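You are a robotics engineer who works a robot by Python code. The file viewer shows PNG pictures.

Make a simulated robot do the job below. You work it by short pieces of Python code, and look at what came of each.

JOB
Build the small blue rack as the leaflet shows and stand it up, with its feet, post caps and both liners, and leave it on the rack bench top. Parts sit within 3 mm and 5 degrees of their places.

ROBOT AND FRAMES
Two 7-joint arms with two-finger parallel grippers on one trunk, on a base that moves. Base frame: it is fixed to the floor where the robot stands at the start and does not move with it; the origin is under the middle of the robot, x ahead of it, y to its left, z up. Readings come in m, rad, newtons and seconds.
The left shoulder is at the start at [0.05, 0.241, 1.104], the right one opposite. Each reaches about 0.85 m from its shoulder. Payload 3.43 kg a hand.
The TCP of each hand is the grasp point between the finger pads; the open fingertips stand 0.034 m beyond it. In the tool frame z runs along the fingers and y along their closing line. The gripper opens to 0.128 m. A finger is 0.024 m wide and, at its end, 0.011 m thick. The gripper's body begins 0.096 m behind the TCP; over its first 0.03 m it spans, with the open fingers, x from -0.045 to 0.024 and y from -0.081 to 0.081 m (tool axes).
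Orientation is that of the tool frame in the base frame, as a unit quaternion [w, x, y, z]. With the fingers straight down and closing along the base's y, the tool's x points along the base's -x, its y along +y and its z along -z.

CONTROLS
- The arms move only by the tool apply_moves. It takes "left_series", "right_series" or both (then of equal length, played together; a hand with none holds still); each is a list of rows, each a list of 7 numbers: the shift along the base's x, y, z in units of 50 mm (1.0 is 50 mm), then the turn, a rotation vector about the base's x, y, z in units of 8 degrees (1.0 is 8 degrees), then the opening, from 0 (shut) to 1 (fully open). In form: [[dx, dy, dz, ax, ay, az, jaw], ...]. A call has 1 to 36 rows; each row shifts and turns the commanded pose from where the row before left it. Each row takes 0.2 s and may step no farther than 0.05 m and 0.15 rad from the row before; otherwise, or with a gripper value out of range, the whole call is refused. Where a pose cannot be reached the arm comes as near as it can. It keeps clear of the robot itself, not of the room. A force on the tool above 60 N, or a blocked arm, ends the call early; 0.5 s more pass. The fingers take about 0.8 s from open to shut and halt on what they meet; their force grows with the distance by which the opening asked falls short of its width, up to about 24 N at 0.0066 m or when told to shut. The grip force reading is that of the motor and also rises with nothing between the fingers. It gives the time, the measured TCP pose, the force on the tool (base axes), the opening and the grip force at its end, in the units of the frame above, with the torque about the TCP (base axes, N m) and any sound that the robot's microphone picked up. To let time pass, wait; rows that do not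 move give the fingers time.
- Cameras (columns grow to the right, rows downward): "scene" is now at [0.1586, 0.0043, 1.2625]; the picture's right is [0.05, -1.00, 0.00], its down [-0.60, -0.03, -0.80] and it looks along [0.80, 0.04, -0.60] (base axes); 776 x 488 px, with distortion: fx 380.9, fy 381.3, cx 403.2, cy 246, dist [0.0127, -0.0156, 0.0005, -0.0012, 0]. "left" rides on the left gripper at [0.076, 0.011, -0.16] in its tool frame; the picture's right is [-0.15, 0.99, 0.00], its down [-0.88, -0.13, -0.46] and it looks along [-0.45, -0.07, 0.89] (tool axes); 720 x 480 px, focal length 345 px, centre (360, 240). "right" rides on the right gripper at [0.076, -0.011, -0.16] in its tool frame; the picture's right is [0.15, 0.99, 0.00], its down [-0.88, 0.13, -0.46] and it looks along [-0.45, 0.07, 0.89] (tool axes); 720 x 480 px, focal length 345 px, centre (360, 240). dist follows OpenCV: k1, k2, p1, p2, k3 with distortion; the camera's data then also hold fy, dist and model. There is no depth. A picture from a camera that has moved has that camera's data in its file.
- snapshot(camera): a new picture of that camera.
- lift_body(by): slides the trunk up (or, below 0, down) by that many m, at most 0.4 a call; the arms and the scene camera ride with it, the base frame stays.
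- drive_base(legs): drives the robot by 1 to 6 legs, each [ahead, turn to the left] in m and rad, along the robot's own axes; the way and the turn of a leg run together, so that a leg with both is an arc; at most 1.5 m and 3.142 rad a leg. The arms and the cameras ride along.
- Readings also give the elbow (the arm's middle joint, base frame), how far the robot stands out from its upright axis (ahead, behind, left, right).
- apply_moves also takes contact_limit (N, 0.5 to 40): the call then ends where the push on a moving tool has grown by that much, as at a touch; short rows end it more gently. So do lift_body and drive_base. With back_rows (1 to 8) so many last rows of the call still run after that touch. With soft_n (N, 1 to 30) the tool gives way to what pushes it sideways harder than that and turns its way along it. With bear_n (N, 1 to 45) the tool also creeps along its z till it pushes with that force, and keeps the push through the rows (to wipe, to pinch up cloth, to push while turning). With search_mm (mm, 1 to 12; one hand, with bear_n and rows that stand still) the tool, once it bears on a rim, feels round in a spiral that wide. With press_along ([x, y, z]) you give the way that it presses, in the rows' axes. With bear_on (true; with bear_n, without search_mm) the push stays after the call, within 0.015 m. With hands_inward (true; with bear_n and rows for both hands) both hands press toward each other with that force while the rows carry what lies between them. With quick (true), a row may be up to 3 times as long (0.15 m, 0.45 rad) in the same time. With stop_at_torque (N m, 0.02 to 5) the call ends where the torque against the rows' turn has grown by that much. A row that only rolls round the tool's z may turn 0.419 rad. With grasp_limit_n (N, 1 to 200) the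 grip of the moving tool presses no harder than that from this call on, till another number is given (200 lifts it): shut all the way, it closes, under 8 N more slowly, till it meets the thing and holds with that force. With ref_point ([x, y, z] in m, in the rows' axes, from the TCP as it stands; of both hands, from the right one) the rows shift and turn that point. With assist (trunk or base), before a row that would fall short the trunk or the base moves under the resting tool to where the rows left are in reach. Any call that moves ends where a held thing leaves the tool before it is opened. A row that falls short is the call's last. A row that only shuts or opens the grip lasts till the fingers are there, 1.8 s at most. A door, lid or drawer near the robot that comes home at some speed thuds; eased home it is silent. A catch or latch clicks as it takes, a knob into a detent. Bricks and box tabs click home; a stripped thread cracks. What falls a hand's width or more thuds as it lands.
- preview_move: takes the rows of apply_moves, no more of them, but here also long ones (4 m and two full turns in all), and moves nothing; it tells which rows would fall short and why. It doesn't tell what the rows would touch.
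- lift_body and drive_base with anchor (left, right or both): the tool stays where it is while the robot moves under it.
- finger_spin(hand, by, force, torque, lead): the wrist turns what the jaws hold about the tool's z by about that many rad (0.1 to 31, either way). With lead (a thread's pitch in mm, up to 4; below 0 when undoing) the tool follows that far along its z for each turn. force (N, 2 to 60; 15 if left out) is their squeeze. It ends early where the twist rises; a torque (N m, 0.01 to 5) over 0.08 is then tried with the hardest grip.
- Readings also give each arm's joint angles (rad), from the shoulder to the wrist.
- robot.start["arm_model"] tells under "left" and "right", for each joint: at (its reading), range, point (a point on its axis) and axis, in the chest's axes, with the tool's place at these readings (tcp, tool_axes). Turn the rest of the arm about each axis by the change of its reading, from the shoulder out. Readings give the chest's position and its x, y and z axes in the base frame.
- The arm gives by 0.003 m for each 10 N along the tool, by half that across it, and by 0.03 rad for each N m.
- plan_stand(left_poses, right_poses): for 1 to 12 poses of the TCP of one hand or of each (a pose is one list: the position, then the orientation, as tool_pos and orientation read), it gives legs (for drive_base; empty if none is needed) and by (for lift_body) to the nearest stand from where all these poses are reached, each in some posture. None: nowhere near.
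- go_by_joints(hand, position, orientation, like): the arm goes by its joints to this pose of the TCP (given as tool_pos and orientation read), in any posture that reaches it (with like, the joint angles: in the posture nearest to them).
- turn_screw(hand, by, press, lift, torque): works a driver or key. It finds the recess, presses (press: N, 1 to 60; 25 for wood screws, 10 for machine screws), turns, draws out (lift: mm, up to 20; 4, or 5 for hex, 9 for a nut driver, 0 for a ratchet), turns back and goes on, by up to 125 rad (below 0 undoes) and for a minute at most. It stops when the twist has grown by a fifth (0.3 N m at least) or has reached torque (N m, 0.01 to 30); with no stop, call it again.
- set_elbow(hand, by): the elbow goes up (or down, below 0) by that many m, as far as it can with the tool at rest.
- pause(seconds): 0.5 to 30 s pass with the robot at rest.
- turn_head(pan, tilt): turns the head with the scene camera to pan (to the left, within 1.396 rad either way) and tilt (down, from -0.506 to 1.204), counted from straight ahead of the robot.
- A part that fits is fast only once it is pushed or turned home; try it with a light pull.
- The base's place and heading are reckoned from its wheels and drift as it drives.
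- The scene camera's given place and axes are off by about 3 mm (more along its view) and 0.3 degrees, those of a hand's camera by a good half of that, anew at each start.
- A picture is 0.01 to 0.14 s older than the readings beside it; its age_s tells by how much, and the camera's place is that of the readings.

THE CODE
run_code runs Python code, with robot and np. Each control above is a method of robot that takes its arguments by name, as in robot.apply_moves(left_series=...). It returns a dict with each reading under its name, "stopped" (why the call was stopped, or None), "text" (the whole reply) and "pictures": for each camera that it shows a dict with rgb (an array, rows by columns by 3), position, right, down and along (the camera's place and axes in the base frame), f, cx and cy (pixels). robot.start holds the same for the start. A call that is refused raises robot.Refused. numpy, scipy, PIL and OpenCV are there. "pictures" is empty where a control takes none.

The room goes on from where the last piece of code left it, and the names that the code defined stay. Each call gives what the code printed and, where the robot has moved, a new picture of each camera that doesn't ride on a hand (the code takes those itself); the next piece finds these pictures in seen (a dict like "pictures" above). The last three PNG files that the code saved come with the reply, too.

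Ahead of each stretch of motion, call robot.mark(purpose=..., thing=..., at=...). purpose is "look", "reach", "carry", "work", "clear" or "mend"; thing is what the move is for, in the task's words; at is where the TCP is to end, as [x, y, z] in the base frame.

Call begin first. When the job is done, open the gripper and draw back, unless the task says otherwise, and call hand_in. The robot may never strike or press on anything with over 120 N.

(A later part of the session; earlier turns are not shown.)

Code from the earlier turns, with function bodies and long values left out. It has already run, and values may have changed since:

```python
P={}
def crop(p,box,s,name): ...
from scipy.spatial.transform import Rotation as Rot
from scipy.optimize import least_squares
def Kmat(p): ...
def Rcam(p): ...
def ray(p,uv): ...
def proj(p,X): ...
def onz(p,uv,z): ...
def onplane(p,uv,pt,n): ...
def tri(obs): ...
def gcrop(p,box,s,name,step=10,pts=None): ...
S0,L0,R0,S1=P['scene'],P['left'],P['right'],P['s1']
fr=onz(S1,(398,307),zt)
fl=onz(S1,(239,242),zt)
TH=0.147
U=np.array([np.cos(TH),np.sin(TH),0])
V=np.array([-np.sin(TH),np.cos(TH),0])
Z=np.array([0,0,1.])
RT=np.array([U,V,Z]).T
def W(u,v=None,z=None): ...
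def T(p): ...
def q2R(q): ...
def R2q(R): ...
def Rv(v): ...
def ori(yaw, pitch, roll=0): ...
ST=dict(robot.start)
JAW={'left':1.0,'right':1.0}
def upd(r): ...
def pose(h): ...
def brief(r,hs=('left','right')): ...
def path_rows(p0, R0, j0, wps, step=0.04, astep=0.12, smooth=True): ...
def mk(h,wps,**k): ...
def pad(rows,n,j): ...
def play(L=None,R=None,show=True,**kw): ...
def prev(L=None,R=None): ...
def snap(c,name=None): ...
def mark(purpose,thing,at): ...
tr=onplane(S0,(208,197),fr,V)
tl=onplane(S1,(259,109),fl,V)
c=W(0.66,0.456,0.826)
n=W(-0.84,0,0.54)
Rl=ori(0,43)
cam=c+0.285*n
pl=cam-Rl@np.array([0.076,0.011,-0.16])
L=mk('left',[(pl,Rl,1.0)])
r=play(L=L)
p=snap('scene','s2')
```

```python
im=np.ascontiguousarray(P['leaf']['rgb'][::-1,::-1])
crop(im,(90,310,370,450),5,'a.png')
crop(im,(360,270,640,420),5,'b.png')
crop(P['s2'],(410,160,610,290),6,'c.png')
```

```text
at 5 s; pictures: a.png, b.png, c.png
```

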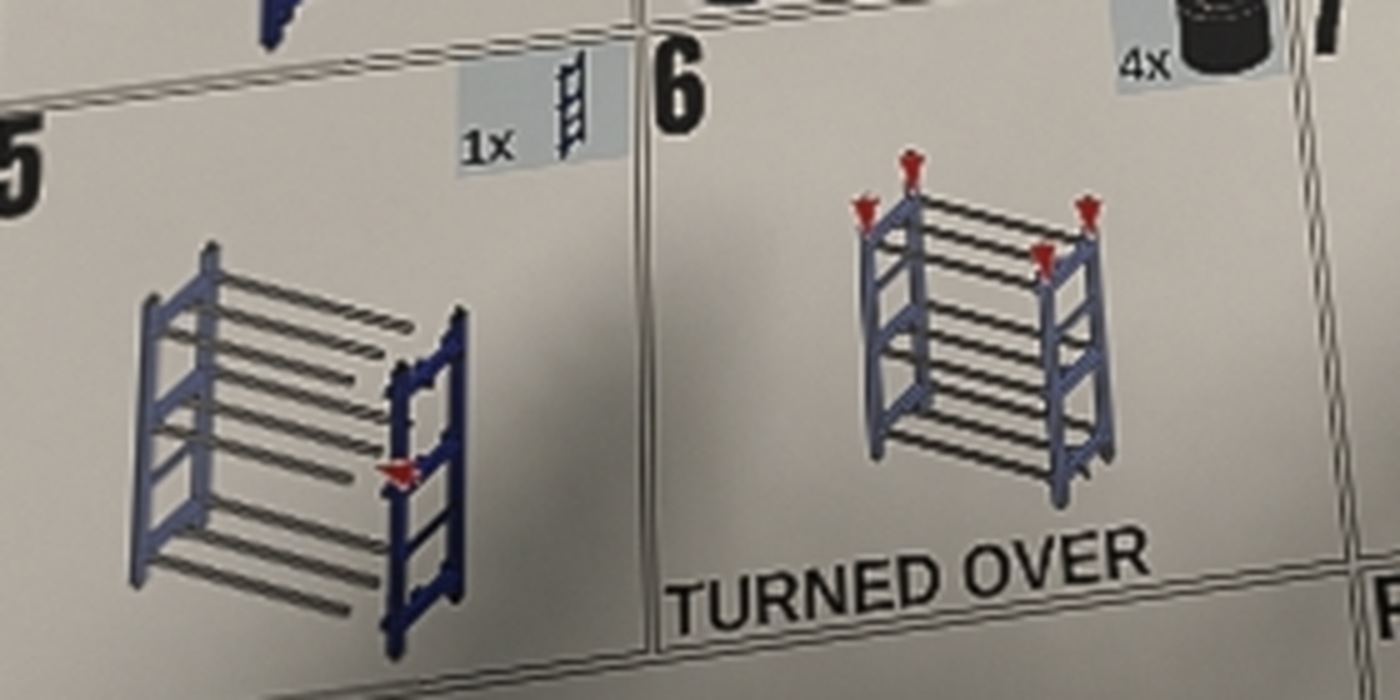

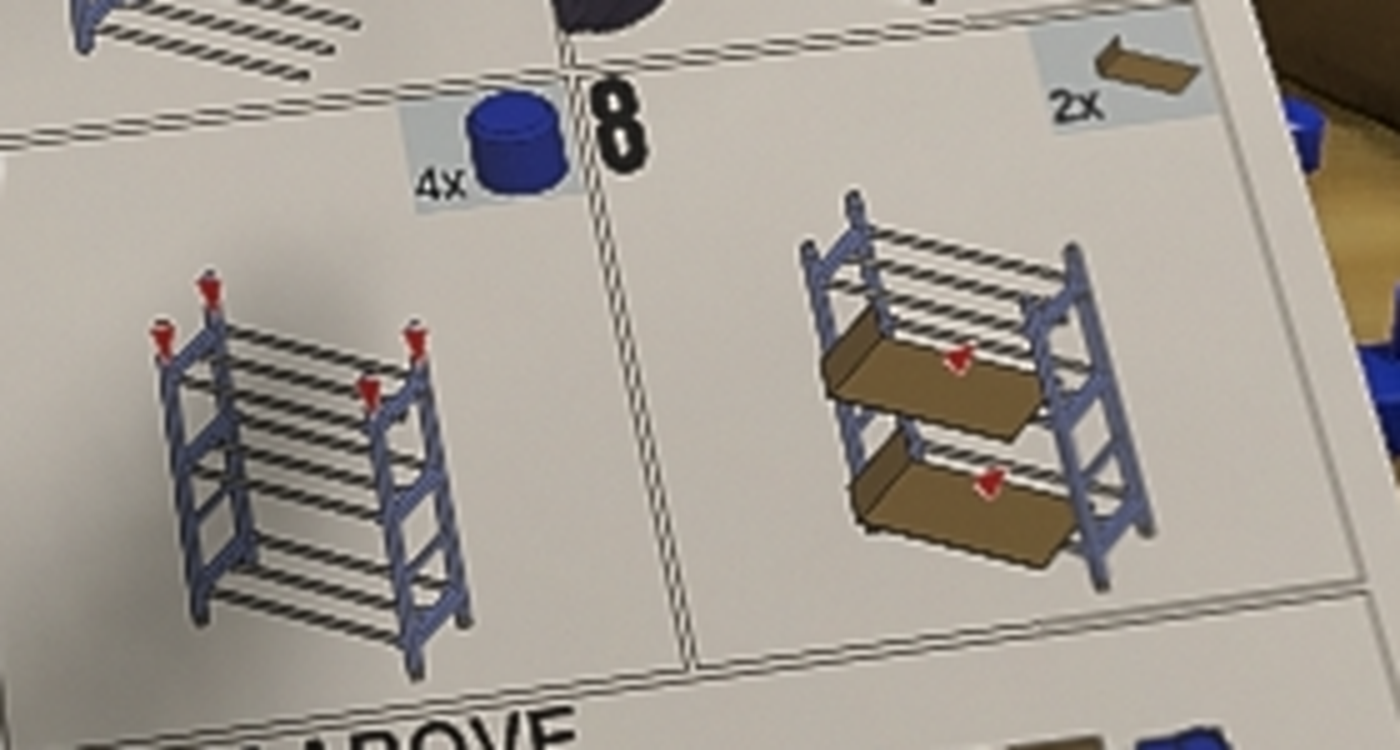

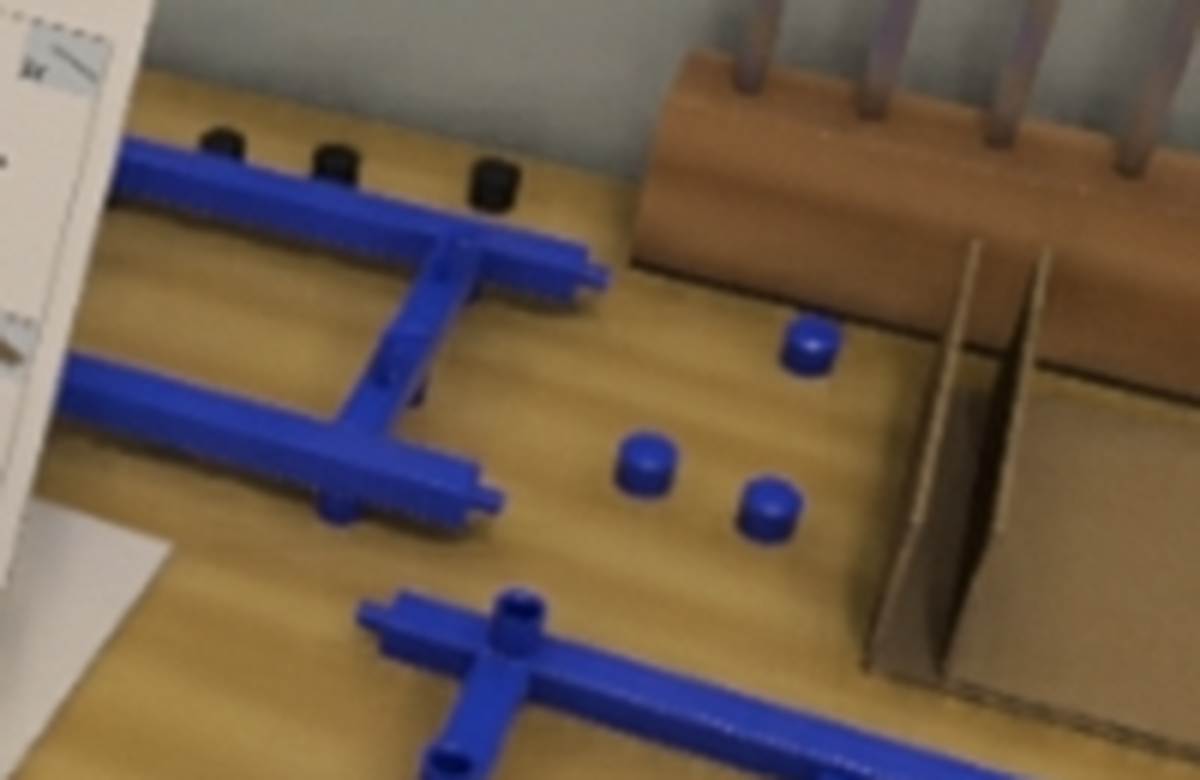

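```python
pl=np.array([0.52,0.36,1.07]); Rl=ori(-8.4,75)
mark("reach","rods",W(0.67,-0.06,1.087))
L=mk('left',[(pl,Rl,0.6)])
r=play(L=L)
r=upd(robot.drive_base(legs=[[0.10,0.42],[0.21,-0.270]])); brief(r); print(ST['robot x, y, heading'],ST['stands out'])
r=upd(robot.turn_head(pan=-0.1,tilt=0.85))
for c in ['left','right','scene']:
    p=snap(c,c+'3')
    if c!='scene': crop(np.ascontiguousarray(p['rgb'][::-1,::-1]),(0,100,720,480),2,c+'.png')
```

```text
t 7.1 stopped: None
  left T [0.5659 0.281  1.0697] z [ 0.2552 -0.0358 -0.9662] y [0.1462 0.9893 0.002 ] F [ 0.7 -0.2 -0.7] M [-0.01 -0.01  0.  ] w 0.0767 gf 0.1 
     elbow [0.2721 0.4574 1.1963] q [2.129, 1.004, -1.728, 1.532, 1.726, -1.674, 0.524]
  > left joints allow a turn about the tool's z of: [3.491, -2.443]
t 10.2 stopped: None
  left T [0.823  0.3964 1.0705] z [ 0.2586  0.0031 -0.966 ] y [-0.0027  1.      0.0025] F [0.3 0.1 0.1] M [ 0.03 -0.    0.01] w 0.0767 gf 0.1 
     elbow [0.5117 0.5259 1.1981] q [2.128, 1.005, -1.724, 1.531, 1.724, -1.674, 0.522]
  right T [ 0.6667 -0.0665  1.0877] z [ 0.002  -0.0001 -1.    ] y [-0.0012  1.     -0.0001] F [-0.3 -0.5 -0.2] M [-0.04 -0.01  0.  ] w 0.1281 gf 0.2 
     elbow [ 0.6253 -0.336   1.1879] q [1.847, 0.482, -1.152, 1.833, -1.157, 2.012, -1.642]
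[0.2998, 0.0821, 0.149] [0.539, 0.28, 0.556, 0.435]
at 12 s; pictures: scene, left.png, right.png
```

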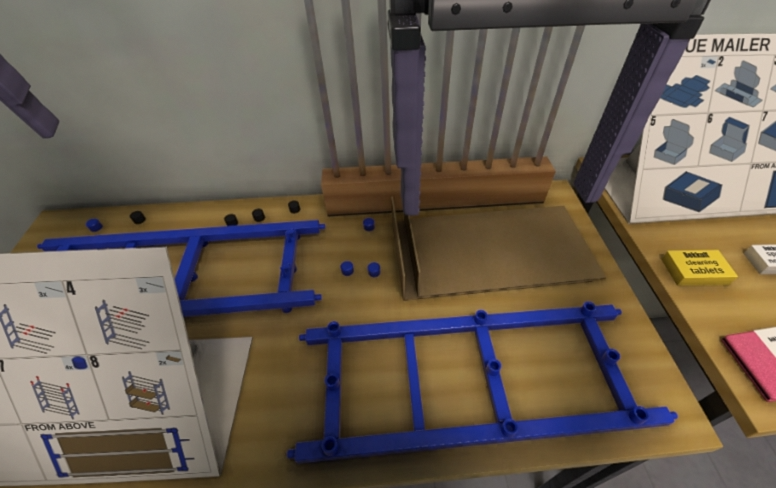

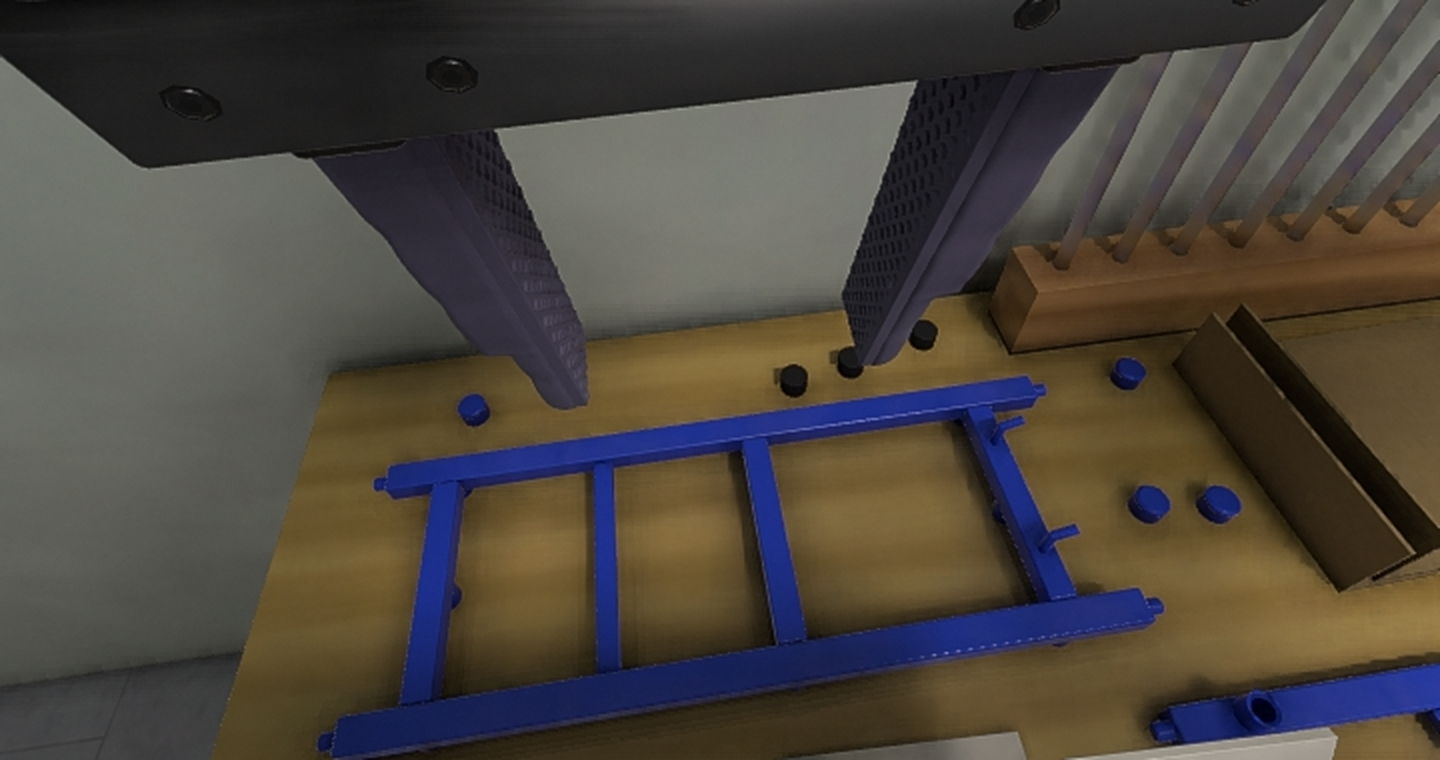

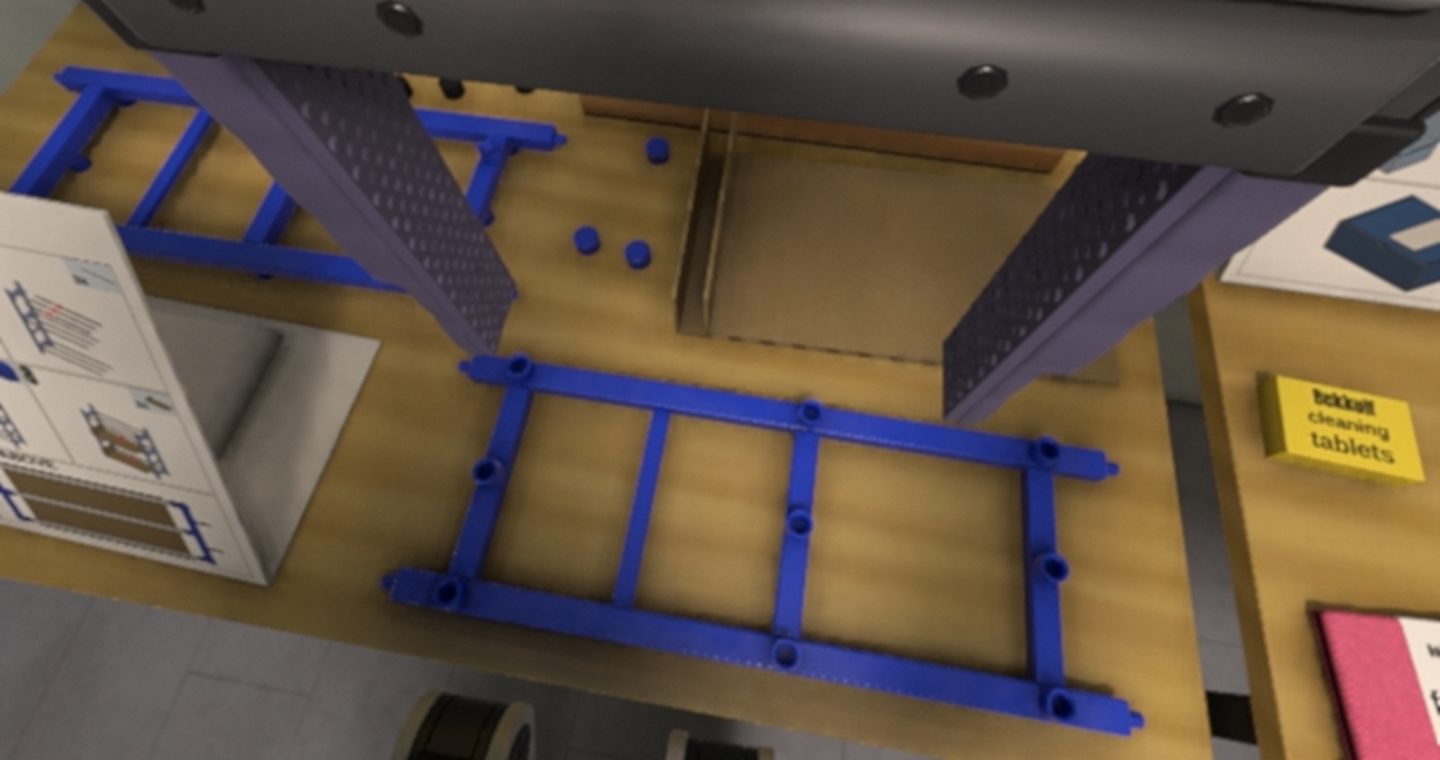

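```python
S3,L3,R3=P['scene3'],P['left3'],P['right3']
gcrop(S3,(280,290,690,480),3.5,'a.png')
gcrop(R3,(130,0,540,220),3.5,'b.png')
gcrop(S3,(290,0,600,230),4,'c.png')
```

```text
at 12 s; pictures: a.png, b.png, c.png
```

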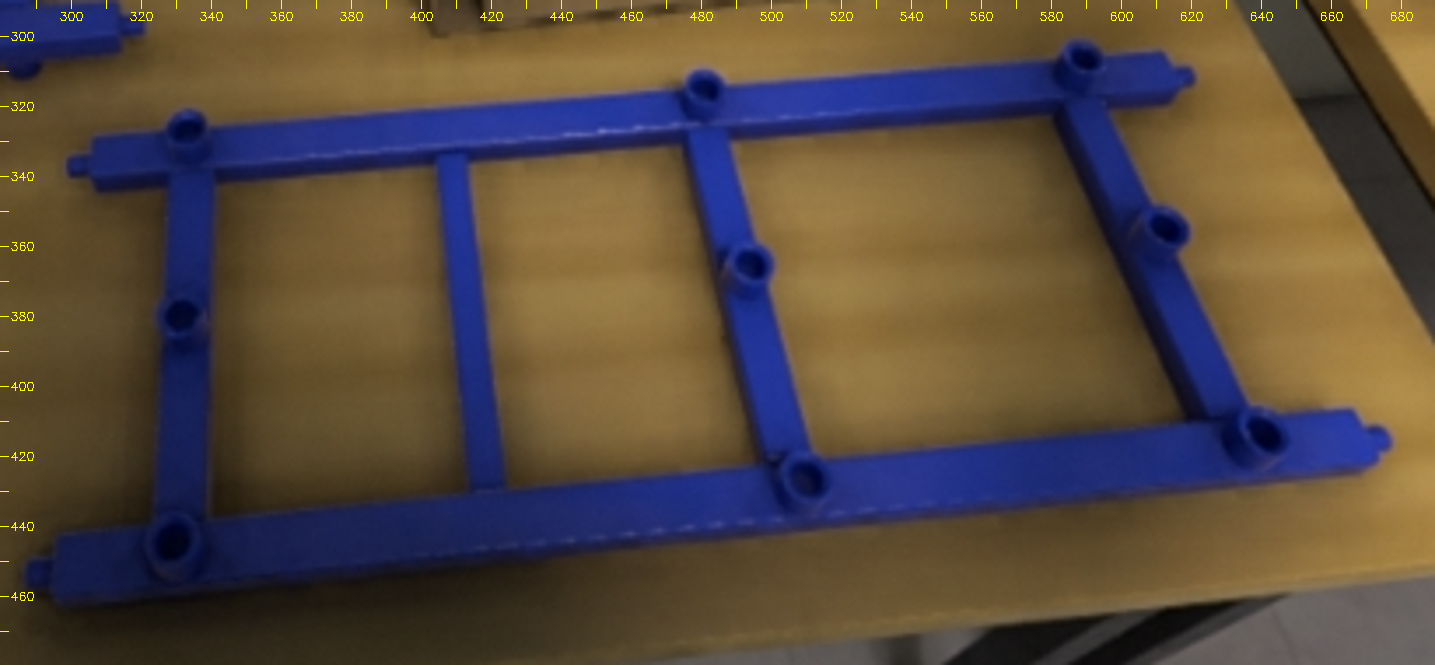

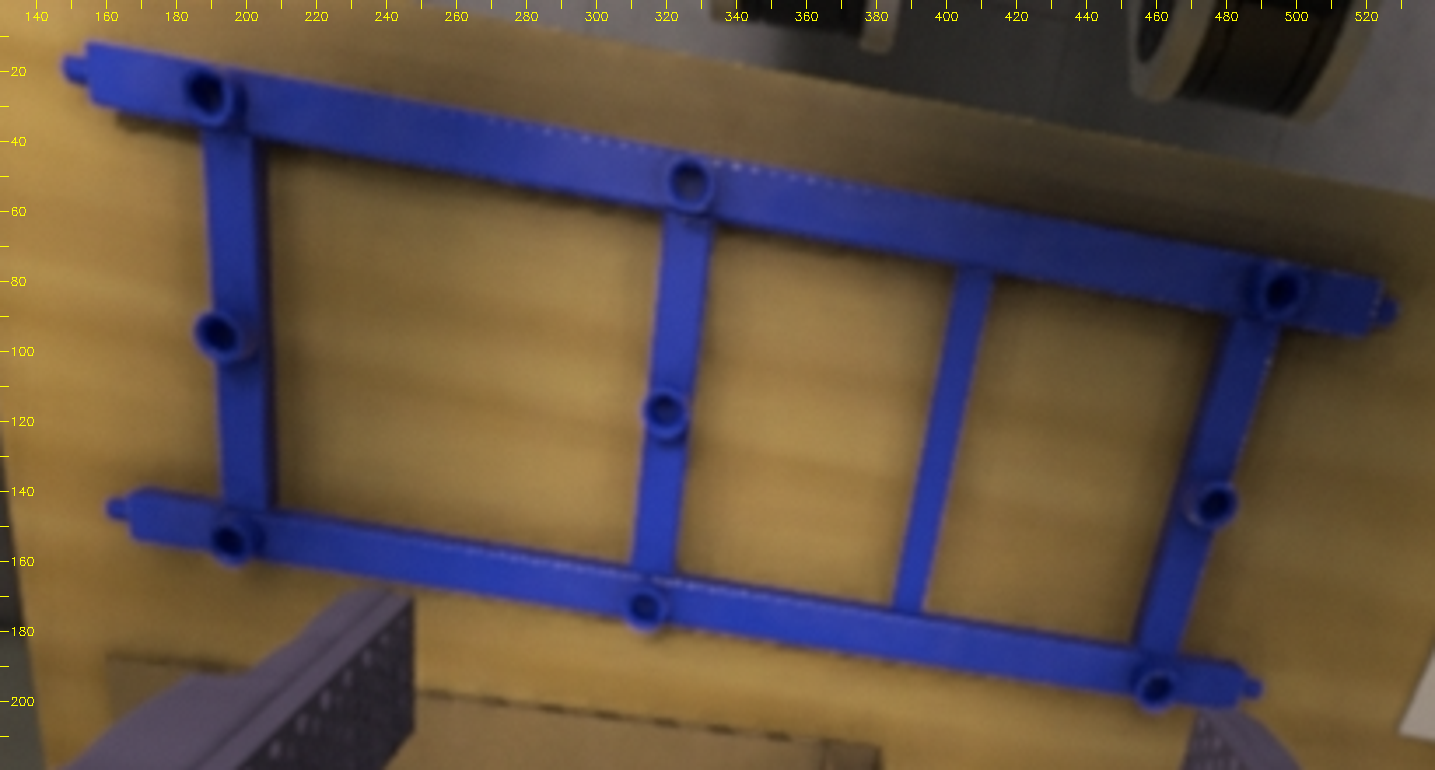

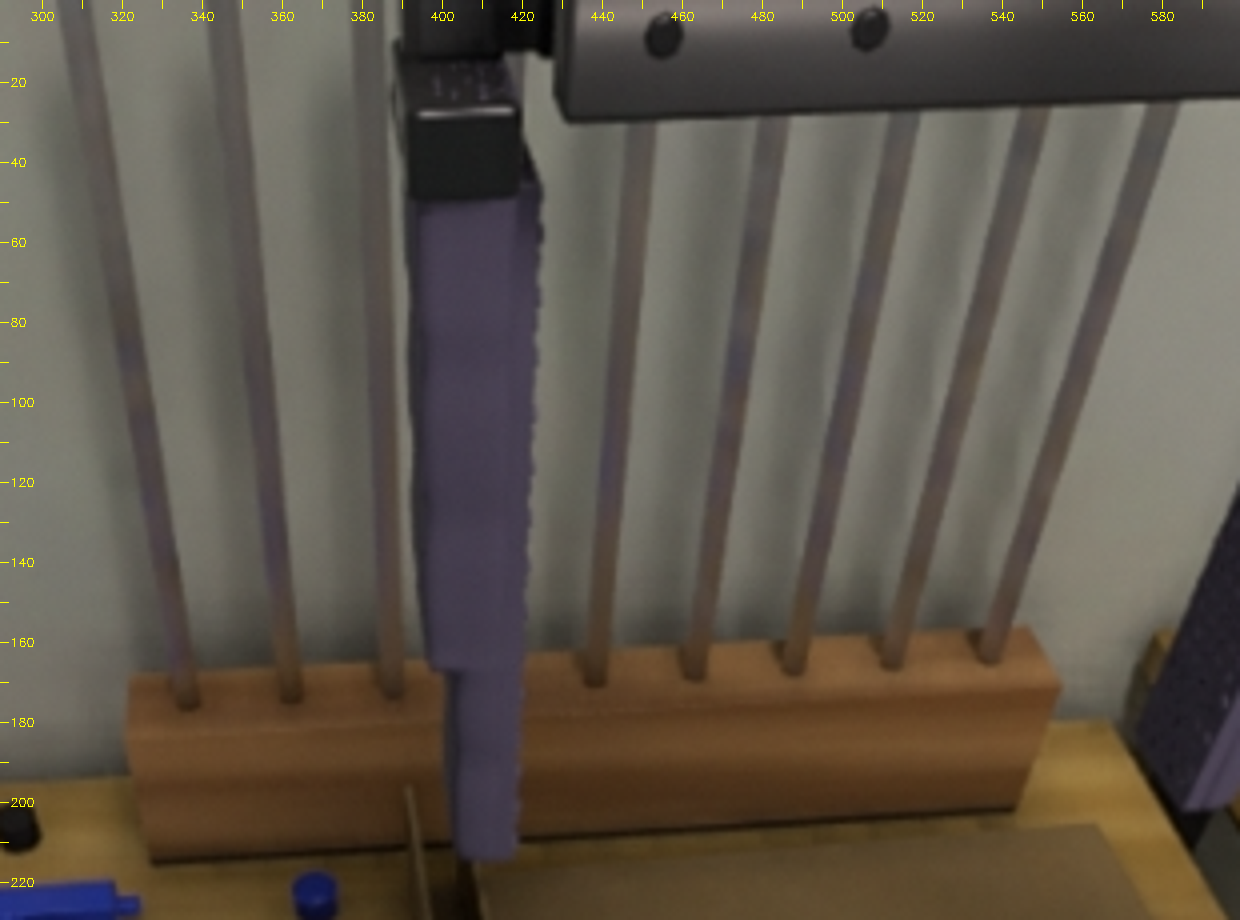

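```python
def cp(x,y,box,s): return (box[0]+x/s-0.5,box[1]+y/s-0.5)
bS=(280,290);bR=(130,0)
sS=[[(174,543),(181,315),(187,127)],[(804,478),(750,264),(704,89)],[(1262,433),(1166,229),(1084,59)]]
sR=[[(1283,292),(1216,505),(1157,690)],[(690,182),(664,412),(645,610)],[(205,91),(215,333),(229,541)]]
sS=[[cp(*q,bS,3.5) for q in row] for row in sS]; sR=[[cp(*q,bR,3.5) for q in row] for row in sR]
for i in range(3):
    for j in range(3):
        X,e=tri([(S3,sS[i][j]),(R3,sR[i][j])]); print(i,j,T(X),e,'| z=.73',T(onz(S3,sS[i][j],0.73)),T(onz(R3,sR[i][j],0.73)))
gcrop(L3,(0,90,260,300),5,'a.png')
gcrop(L3,(0,0,260,130),5,'b.png')
```

```text
0 0 [0.5866 0.1022 0.7492] [array([-0.3, -0.2]), array([-0.2, -0.3])] | z=.73 [0.5913 0.1048 0.73  ] [0.5867 0.1096 0.73  ]
0 1 [0.6672 0.1029 0.7443] [array([-0.2, -0.2]), array([-0.2, -0.2])] | z=.73 [0.6729 0.1047 0.73  ] [0.6696 0.1084 0.73  ]
0 2 [0.7498 0.1031 0.7403] [array([-0.1, -0. ]), array([-0., -0.])] | z=.73 [0.7557 0.1046 0.73  ] [0.7531 0.1069 0.73  ]
1 0 [ 0.5857 -0.1199  0.7432] [array([2.3, 1.2]), array([1.7, 1.8])] | z=.73 [ 0.5908 -0.1213  0.73  ] [ 0.5837 -0.1235  0.73  ]
1 1 [ 0.6679 -0.1227  0.7354] [array([1.7, 0.9]), array([1.4, 1.4])] | z=.73 [ 0.6717 -0.1222  0.73  ] [ 0.6672 -0.1253  0.73  ]
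1 2 [ 0.7524 -0.1243  0.7283] [array([1.1, 0.6]), array([0.9, 0.9])] | z=.73 [ 0.7526 -0.1223  0.73  ] [ 0.7507 -0.1256  0.73  ]
2 0 [ 0.5841 -0.2917  0.7424] [array([4.6, 1.5]), array([3.9, 3.2])] | z=.73 [ 0.5896 -0.2945  0.73  ] [ 0.5811 -0.3017  0.73  ]
2 1 [ 0.666  -0.2974  0.7346] [array([3.9, 1.1]), array([3.5, 2.5])] | z=.73 [ 0.6701 -0.2956  0.73  ] [ 0.6641 -0.3039  0.73  ]
2 2 [ 0.7493 -0.2998  0.7303] [array([3.1, 0.9]), array([2.8, 1.9])] | z=.73 [ 0.7515 -0.296   0.73  ] [ 0.7471 -0.3039  0.73  ]
at 12 s; pictures: a.png, b.png
```

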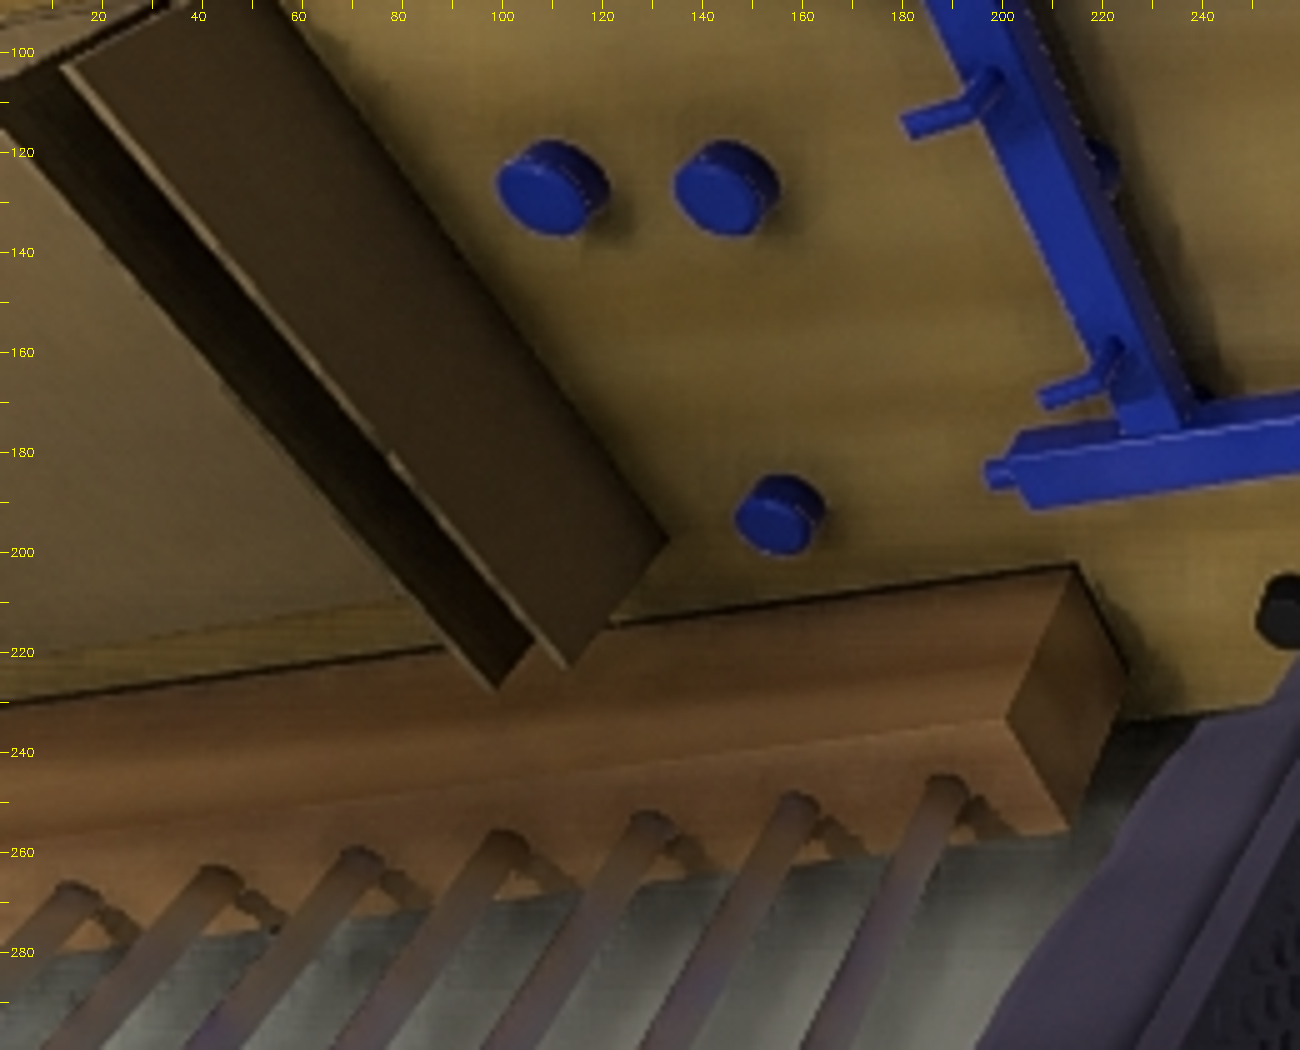

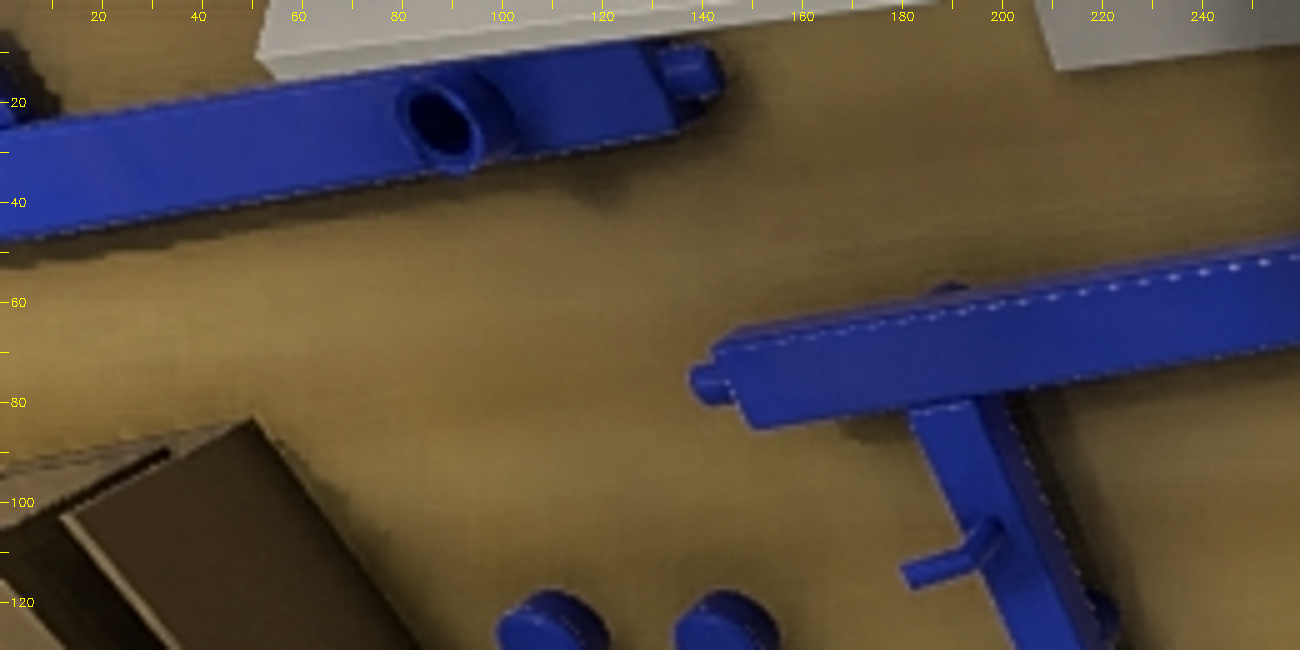

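```python
OBS=[]  # (cam, pic, epoch, id, uv, sigma)
def add(cam,p,ep,d,s=0.5):
    for k,uv in d.items(): OBS.append((cam,p,ep,k,np.array(uv,float),s))
add('scene',S3,1,{('A',i,j):sS[i][j] for i in range(3) for j in range(3)},0.4)
add('right',R3,1,{('A',i,j):sR[i][j] for i in range(3) for j in range(3)},0.4)
add('scene',S0,0,{('A',0,0):cp(156,353,(260,250),3.5),('A',0,1):cp(174,230,(260,250),3.5),('A',0,2):cp(189,125,(260,250),3.5),('A',1,0):cp(619,317,(260,250),3.5),('A',1,1):cp(595,200,(260,250),3.5),('A',1,2):cp(573,101,(260,250),3.5),('A',2,0):cp(953,290,(260,250),3.5),('A',2,1):cp(902,178,(260,250),3.5),('A',2,2):cp(856,83,(260,250),3.5)})
b=(430,240)
add('scene',S1,0,{('A',0,0):cp(136,257,b,3.3),('A',0,1):cp(181,156,b,3.3),('A',0,2):cp(220,70,b,3.3),('A',1,0):cp(597,425,b,3.3),('A',1,1):cp(608,299,b,3.3),('A',1,2):cp(617,191,b,3.3),('A',2,0):cp(1031,579,b,3.3),('A',2,1):cp(1005,431,b,3.3)})
b=(190,200)
add('left',L0,0,{('A',0,0):cp(795,175,b,4),('A',0,1):cp(835,313,b,4),('A',0,2):cp(872,440,b,4),('A',1,0):cp(346,289,b,4),('A',1,1):cp(405,416,b,4),('A',1,2):cp(461,529,b,4),('A',2,1):cp(103,489,b,4)})
b=(200,220)
add('right',R0,0,{('A',2,0):cp(272,171,b,3.5),('A',2,1):cp(288,303,b,3.5),('A',1,0):cp(625,174,b,3.5),('A',1,1):cp(621,305,b,3.5),('A',0,1):cp(1052,311,b,3.5)})
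add('left',L3,1,{('A',0,2):cp(440,122,(0,0),5)})
b=(0,90)
add('left',L3,1,{'cap1':cp(714,197,b,5),'cap2':cp(538,197,b,5),'cap3':cp(772,525,b,5),'blkFLb':cp(1076,566,b,5),'blkFLt':cp(1004,721,b,5),'blkBLt':cp(1066,830,b,5),'tab1F':cp(62,66,b,5),'tab1B':cp(568,668,b,5),'tab2B':cp(496,690,b,5)})
add('left',L3,1,{'rod1':cp(945,789,b,5),'rod2':cp(796,807,b,5),'rod3':cp(648,825,b,5),'rod5':cp(358,862,b,5),'rod6':cp(214,881,b,5),'rod7':cp(72,898,b,5)},0.8)
b=(290,0)
add('scene',S3,1,{'blkFLb':cp(151,864,b,4),'blkFLt':cp(126,742,b,4),'blkBLt':cp(130,677,b,4),'cap3':cp(315,887,b,4),'tab1B':cp(408,786,b,4)})
add('scene',S3,1,{'rod1':cp(187,703,b,4),'rod2':cp(290,696,b,4),'rod3':cp(392,692,b,4),'rod5':cp(595,680,b,4),'rod6':cp(695,674,b,4),'rod7':cp(795,668,b,4)},0.8)
lf=P['leaf']
def flip2(x,y): return (719-(x/2-0.5),479-(100+y/2-0.5))
add('left',lf,0,{('A',0,2):flip2(1299,459)})
add('right',R3,1,{'cap1':flip2(587,237),'cap2':flip2(637,252),'cap3':flip2(658,147)},0.8)
gcrop(S3,(200,190,440,320),5,'a.png')
CAL={c:np.zeros(6) for c in['scene','left','right']}
def cor(p,cam,c=None):
    c=CAL[cam] if c is None else c
    R=Rcam(p); q=dict(p); q['position']=np.array(p['position'])+R@c[3:]; R2=R@Rv(c[:3]); q['right'],q['down'],q['along']=R2.T; return q
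def gridA(g,i,j):
    u0,v0,z,a,d1,d2,w=g
    loc=np.array([(j-1)*w,[d1,0,-d2][i],0]); return W(np.array([u0,v0,z])+Rv([0,0,a])@loc)
def BA(OBS,verbose=True,extra=None):
    ids=sorted({o[3] for o in OBS if isinstance(o[3],str)})
    X0=[]
    for k in ids:
        ob=[(o[1],o[4]) for o in OBS if o[3]==k]
        X0.append(tri(ob)[0] if len(ob)>1 else onz(*ob[0],0.72))
    x0=np.r_[np.zeros(18),np.zeros(3),[0.668,-0.123,0.73,0,0.23,0.175,0.082],np.ravel(X0)]
    def f(x):
        cal={'scene':x[0:6],'left':x[6:12],'right':x[12:18]}; d=x[18:21]; g=x[21:28]; X=dict(zip(ids,x[28:].reshape(-1,3)))
        res=[];cache={}
        for cam,p,ep,k,uv,s in OBS:
            if id(p) not in cache: cache[id(p)]=cor(p,cam,cal[cam])
            Xk=X[k] if isinstance(k,str) else (gridA(g,k[1],k[2]) if k[0]=='A' else np.array(k[1:]))
            if ep==0: Xk=Rv([0,0,d[2]])@Xk+np.array([d[0],d[1],0])
            res+=list((proj(cache[id(p)],Xk)-uv)/s)
        res+=list(x[0:3]/0.004)+list(x[3:6]/np.array([0.003,0.003,0.006]))+list(x[6:9]/0.0025)+list(x[9:12]/np.array([0.0015,0.0015,0.003]))+list(x[12:15]/0.0025)+list(x[15:18]/np.array([0.0015,0.0015,0.003]))+list(d/0.01)
        if extra: res+=extra(X,g)
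        return np.array(res)
    s=least_squares(f,x0,x_scale=0.01,loss='soft_l1'); x=s.x
    cov=np.linalg.pinv(s.jac.T@s.jac); sd=np.sqrt(np.diag(cov))
    X=dict(zip(ids,x[28:].reshape(-1,3)))
    if verbose:
        print('rms',np.sqrt(np.mean(s.fun**2)));print('cal',x[:18].reshape(3,6),'\nsd',sd[:18].reshape(3,6));print('drift',x[18:21]);print('grid',x[21:28],sd[21:28])
        for k in ids: print(k,T(X[k]))
        for n,o in enumerate(OBS):
            e=s.fun[2*n:2*n+2]*o[5]
            if np.abs(e).max()>1.0: print('  res',o[0],o[2],o[3],e)
    return x,X
x,X=BA(OBS)
```

```text
rms 0.619923435717285
cal [[ 0.0022  0.0031  0.005  -0.0004 -0.0032 -0.0116]
 [-0.0035  0.0009 -0.0005 -0.0008  0.0014  0.0019]
 [-0.0019  0.0013 -0.0019  0.      0.0007  0.003 ]] 
sd [[0.0023 0.0026 0.0015 0.0016 0.0019 0.0012]
 [0.0027 0.0019 0.0017 0.0014 0.0019 0.0011]
 [0.002  0.0021 0.0019 0.0012 0.0013 0.0012]]
drift [-0.0025 -0.0003  0.0021]
grid [ 0.6685 -0.1233  0.7366 -0.0117  0.2291  0.175   0.0819] [0.0009 0.0011 0.0016 0.002  0.0005 0.0005 0.0002]
blkBLt [1.0796 0.1252 0.789 ]
blkFLb [1.0319 0.126  0.7062]
blkFLt [1.0321 0.1255 0.7875]
cap1 [0.8843 0.0856 0.7185]
cap2 [0.876  0.0383 0.7199]
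cap3 [0.9921 0.0425 0.719 ]
rod1 [1.0539 0.0966 0.7908]
rod2 [1.0531 0.0469 0.7912]
rod3 [ 1.052  -0.0029  0.7911]
rod5 [ 1.0516 -0.1031  0.7909]
rod6 [ 1.0511 -0.1531  0.7913]
rod7 [ 1.0507 -0.2035  0.791 ]
tab1B [ 1.0003 -0.0057  0.7738]
tab1F [ 0.8247 -0.0679  0.7138]
tab2B [0.9809 0.0028 0.8084]
  res scene 1 ('A', 0, 2) [-0.0402  1.1337]
at 12 s; pictures: a.png
```

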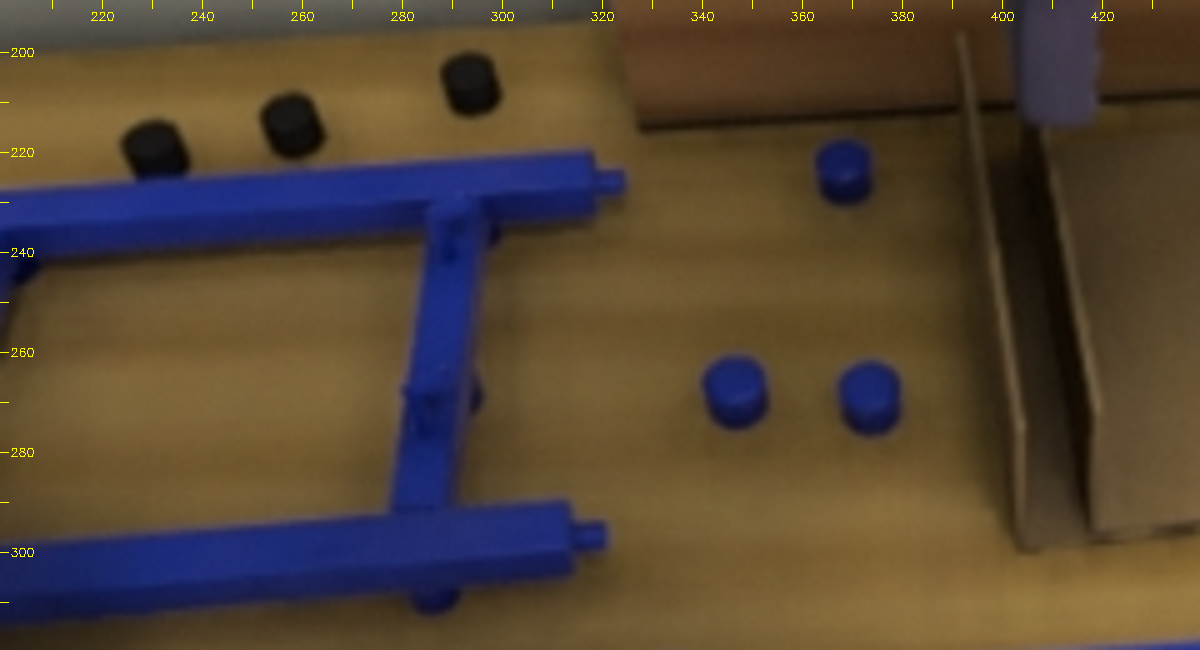

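```python
CAL={'scene':x[0:6],'left':x[6:12],'right':x[12:18]}; G=x[21:28].copy(); DR=x[18:21].copy()
c0=cor(S0,'scene')
for k,uv in [(1,(305,60)),(5,(398.5,58)),(9,(489,56.5))]: print(T(onplane(c0,uv,W(1.052-0.002,0,0),U)))
def rodpos(k): return np.array([1.0537-0.00055*(k-1),0.0968-0.05*(k-1)])
def hdir(yaw): return W(np.cos(np.radians(yaw)),np.sin(np.radians(yaw)),0)
PIT=35; ZG=0.838
def J(w): return w/0.128
g=W(*rodpos(1),ZG); Rp=ori(22,PIT)
pre=g-0.075*hdir(22)
R=mk('right',[(pre,Rp,J(0.028))])
r=prev(R=R+path_rows(pre,Rp,0.2,[(g,None,None),(g+[0,0,0.1],None,None)]))
```

```text
[1.05   0.097  1.1067]
[ 1.05   -0.1016  1.1066]
[ 1.05   -0.3021  1.1055]
16 rows: every row is in reach
at 12 s; pictures: scene
```

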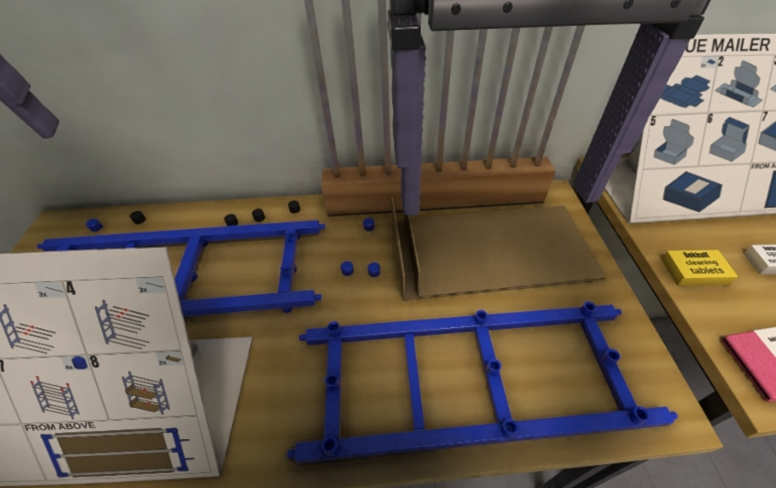

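```python
mark("reach","rod 1",g)
r=play(R=R)
R4=snap('right','right4'); S4=snap('scene','scene4')
pts=[W(*rodpos(k),z) for k in (1,2,3,4) for z in (0.791,ZG,0.88)]
gcrop(R4,(150,40,570,340),3,'a.png',pts=proj(cor(R4,'right'),pts))
print(ST['chest position'])
```

```text
t 14.4 stopped: None
  right T [0.9821 0.0698 0.8349] z [ 0.7556  0.3066 -0.5789] y [-0.3802  0.9249 -0.0063] F [-0.1  0.3 -0.4] M [-0.02 -0.01  0.  ] w 0.0279 gf 0.0 
     elbow [ 0.6596 -0.2542  1.0466] q [1.403, 0.225, -1.745, 1.318, -2.602, 0.759, -1.901]
  > right joints allow a turn about the tool's z of: [5.411, -1.92]
[0.2992, 0.0794, 1.1011]
at 14 s; pictures: scene, a.png
```

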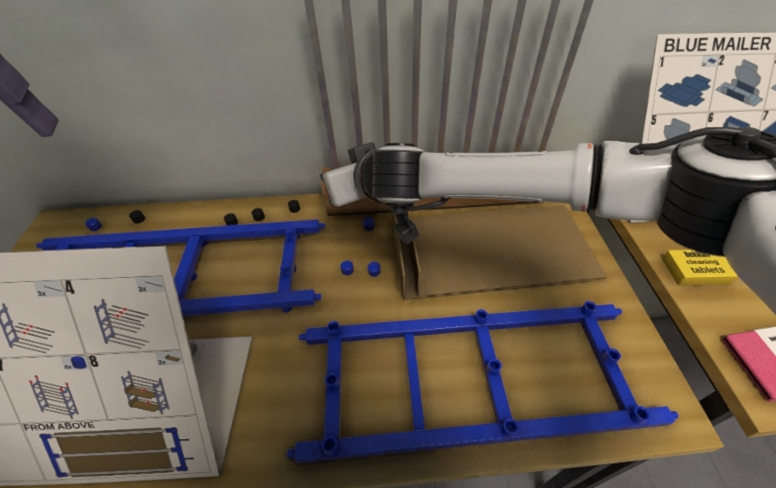

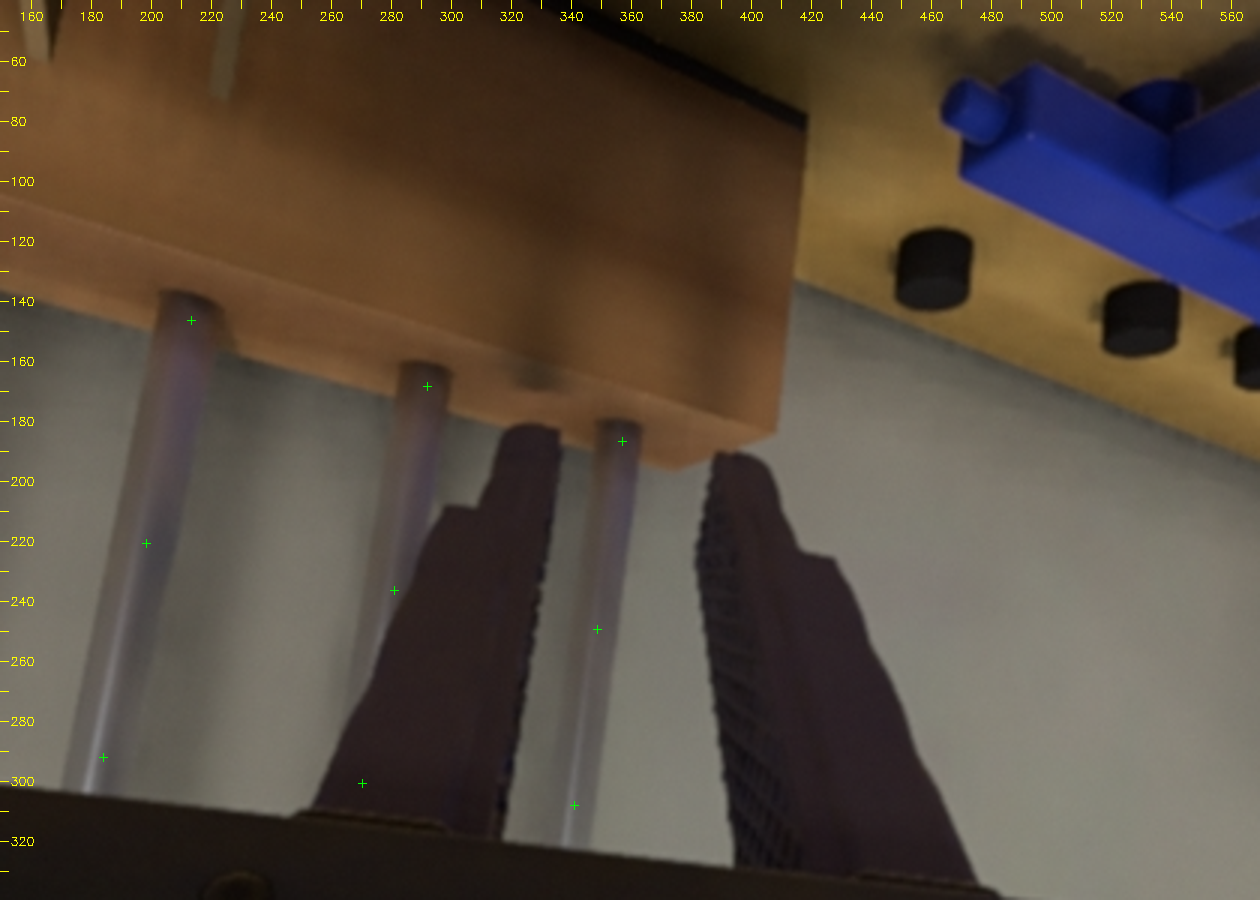

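```python
def camtool(h):
    s=1 if h=='left' else -1
    p0=P[h]; R0_=q2R(robot.start[h+'_orientation']); t0=np.array(robot.start[h+'_tool_pos'])
    return R0_.T@Rcam(p0), R0_.T@(p0['position']-t0)
print(camtool('left'),camtool('right'))
def tool_from(p,h):
    Rc,tc=camtool(h); R=Rcam(p)@Rc.T; return p['position']-R@tc,R
for i in range(3):
    q=snap('right'); print(T(tool_from(q,'right')[0]),q['age_s'])
print(T(tool_from(R4,'right')[0]),T(pre))
b=(150,40)
add('right',R4,1,{'rod1':cp(619,431,b,3),'rod2':cp(425,373,b,3),'rod3':cp(189,307,b,3),'blkFLt':cp(777,433,b,3),'blkBLt':cp(677,470,b,3),'blkFLb':cp(808,116,b,3),'tab1B':cp(221,99,b,3)},0.8)
x,X=BA(OBS)
```

```text
(array([[-0.1445, -0.8802, -0.4521],
       [ 0.9895, -0.1294, -0.0643],
       [-0.0019, -0.4567,  0.8896]]), array([ 0.0766,  0.0102, -0.1616])) (array([[ 0.1463, -0.8793, -0.4532],
       [ 0.9892,  0.1302,  0.0666],
       [ 0.0005, -0.458 ,  0.8889]]), array([ 0.0769, -0.0118, -0.1604]))
[0.9834 0.0699 0.8361] 0.101
[0.9834 0.0699 0.8361] 0.101
[0.9834 0.0699 0.8361] 0.101
[0.9834 0.0699 0.8361] [0.9842 0.0687 0.838 ]
rms 0.6368031091002052
cal [[ 0.0008  0.0034  0.0048 -0.0006 -0.0029 -0.0102]
 [-0.004   0.0014  0.0006 -0.0007  0.0003  0.0025]
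 [-0.0007  0.002  -0.0017 -0.0005  0.0008  0.0047]] 
sd [[0.0021 0.0021 0.0013 0.0016 0.0018 0.0008]
 [0.0021 0.0019 0.0015 0.0014 0.0013 0.001 ]
 [0.0016 0.0016 0.0017 0.0012 0.0012 0.0009]]
drift [-0.0023  0.0002  0.0014]
grid [ 0.6688 -0.1234  0.7346 -0.0115  0.2294  0.1751  0.0819] [0.0008 0.0011 0.0012 0.0016 0.0005 0.0005 0.0002]
blkBLt [1.0791 0.1255 0.7866]
blkFLb [1.0325 0.1258 0.7028]
blkFLt [1.0312 0.1261 0.7863]
cap1 [0.8844 0.0857 0.7163]
cap2 [0.876  0.0383 0.7178]
cap3 [0.9922 0.0425 0.7169]
rod1 [1.055  0.0959 0.7882]
rod2 [1.0541 0.0461 0.788 ]
rod3 [ 1.0526 -0.0036  0.7887]
rod5 [ 1.0514 -0.103   0.7891]
rod6 [ 1.0508 -0.1529  0.7895]
rod7 [ 1.0503 -0.2033  0.7892]
tab1B [ 1.0001 -0.0055  0.7723]
tab1F [ 0.8272 -0.0795  0.6995]
tab2B [ 1.1344 -0.2273  0.5797]
  res scene 1 ('A', 0, 2) [-0.0523  1.0929]
  res left 1 ('A', 0, 2) [-0.2167  1.0387]
at 14 s; pictures: none, as the robot has not moved
```

```python
CAL={'scene':x[0:6],'left':x[6:12],'right':x[12:18]}; G=x[21:28].copy()
def rodpos(k): return np.array([1.0545-0.0007*(k-1),0.0962-0.0499*(k-1)])
g=W(*rodpos(1),ZG)
r=play(R=mk('right',[(g,Rp,None,0.025),(None,None,0.0)]))
print(T(tool_from(snap('right'),'right')[0]))
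GP1=pose('right')
R5=snap('right','right5')
gcrop(R5,(150,0,570,340),3,'a.png')
```

```text
t 16.4 stopped: None
  right T [1.0565 0.0953 0.8392] z [ 0.7608  0.3111 -0.5696] y [-0.3731  0.9278  0.0084] F [-0.7  1.9  0.2] M [0.05 0.02 0.  ] w 0.0108 gf 24.0 
     elbow [ 0.6609 -0.1761  1.0446] q [1.403, -0.033, -1.754, 0.764, -2.302, 0.531, -2.208]
  > right joints allow a turn about the tool's z of: [5.76, -1.222]
[1.0577 0.097  0.8397]
at 16 s; pictures: scene, a.png
```

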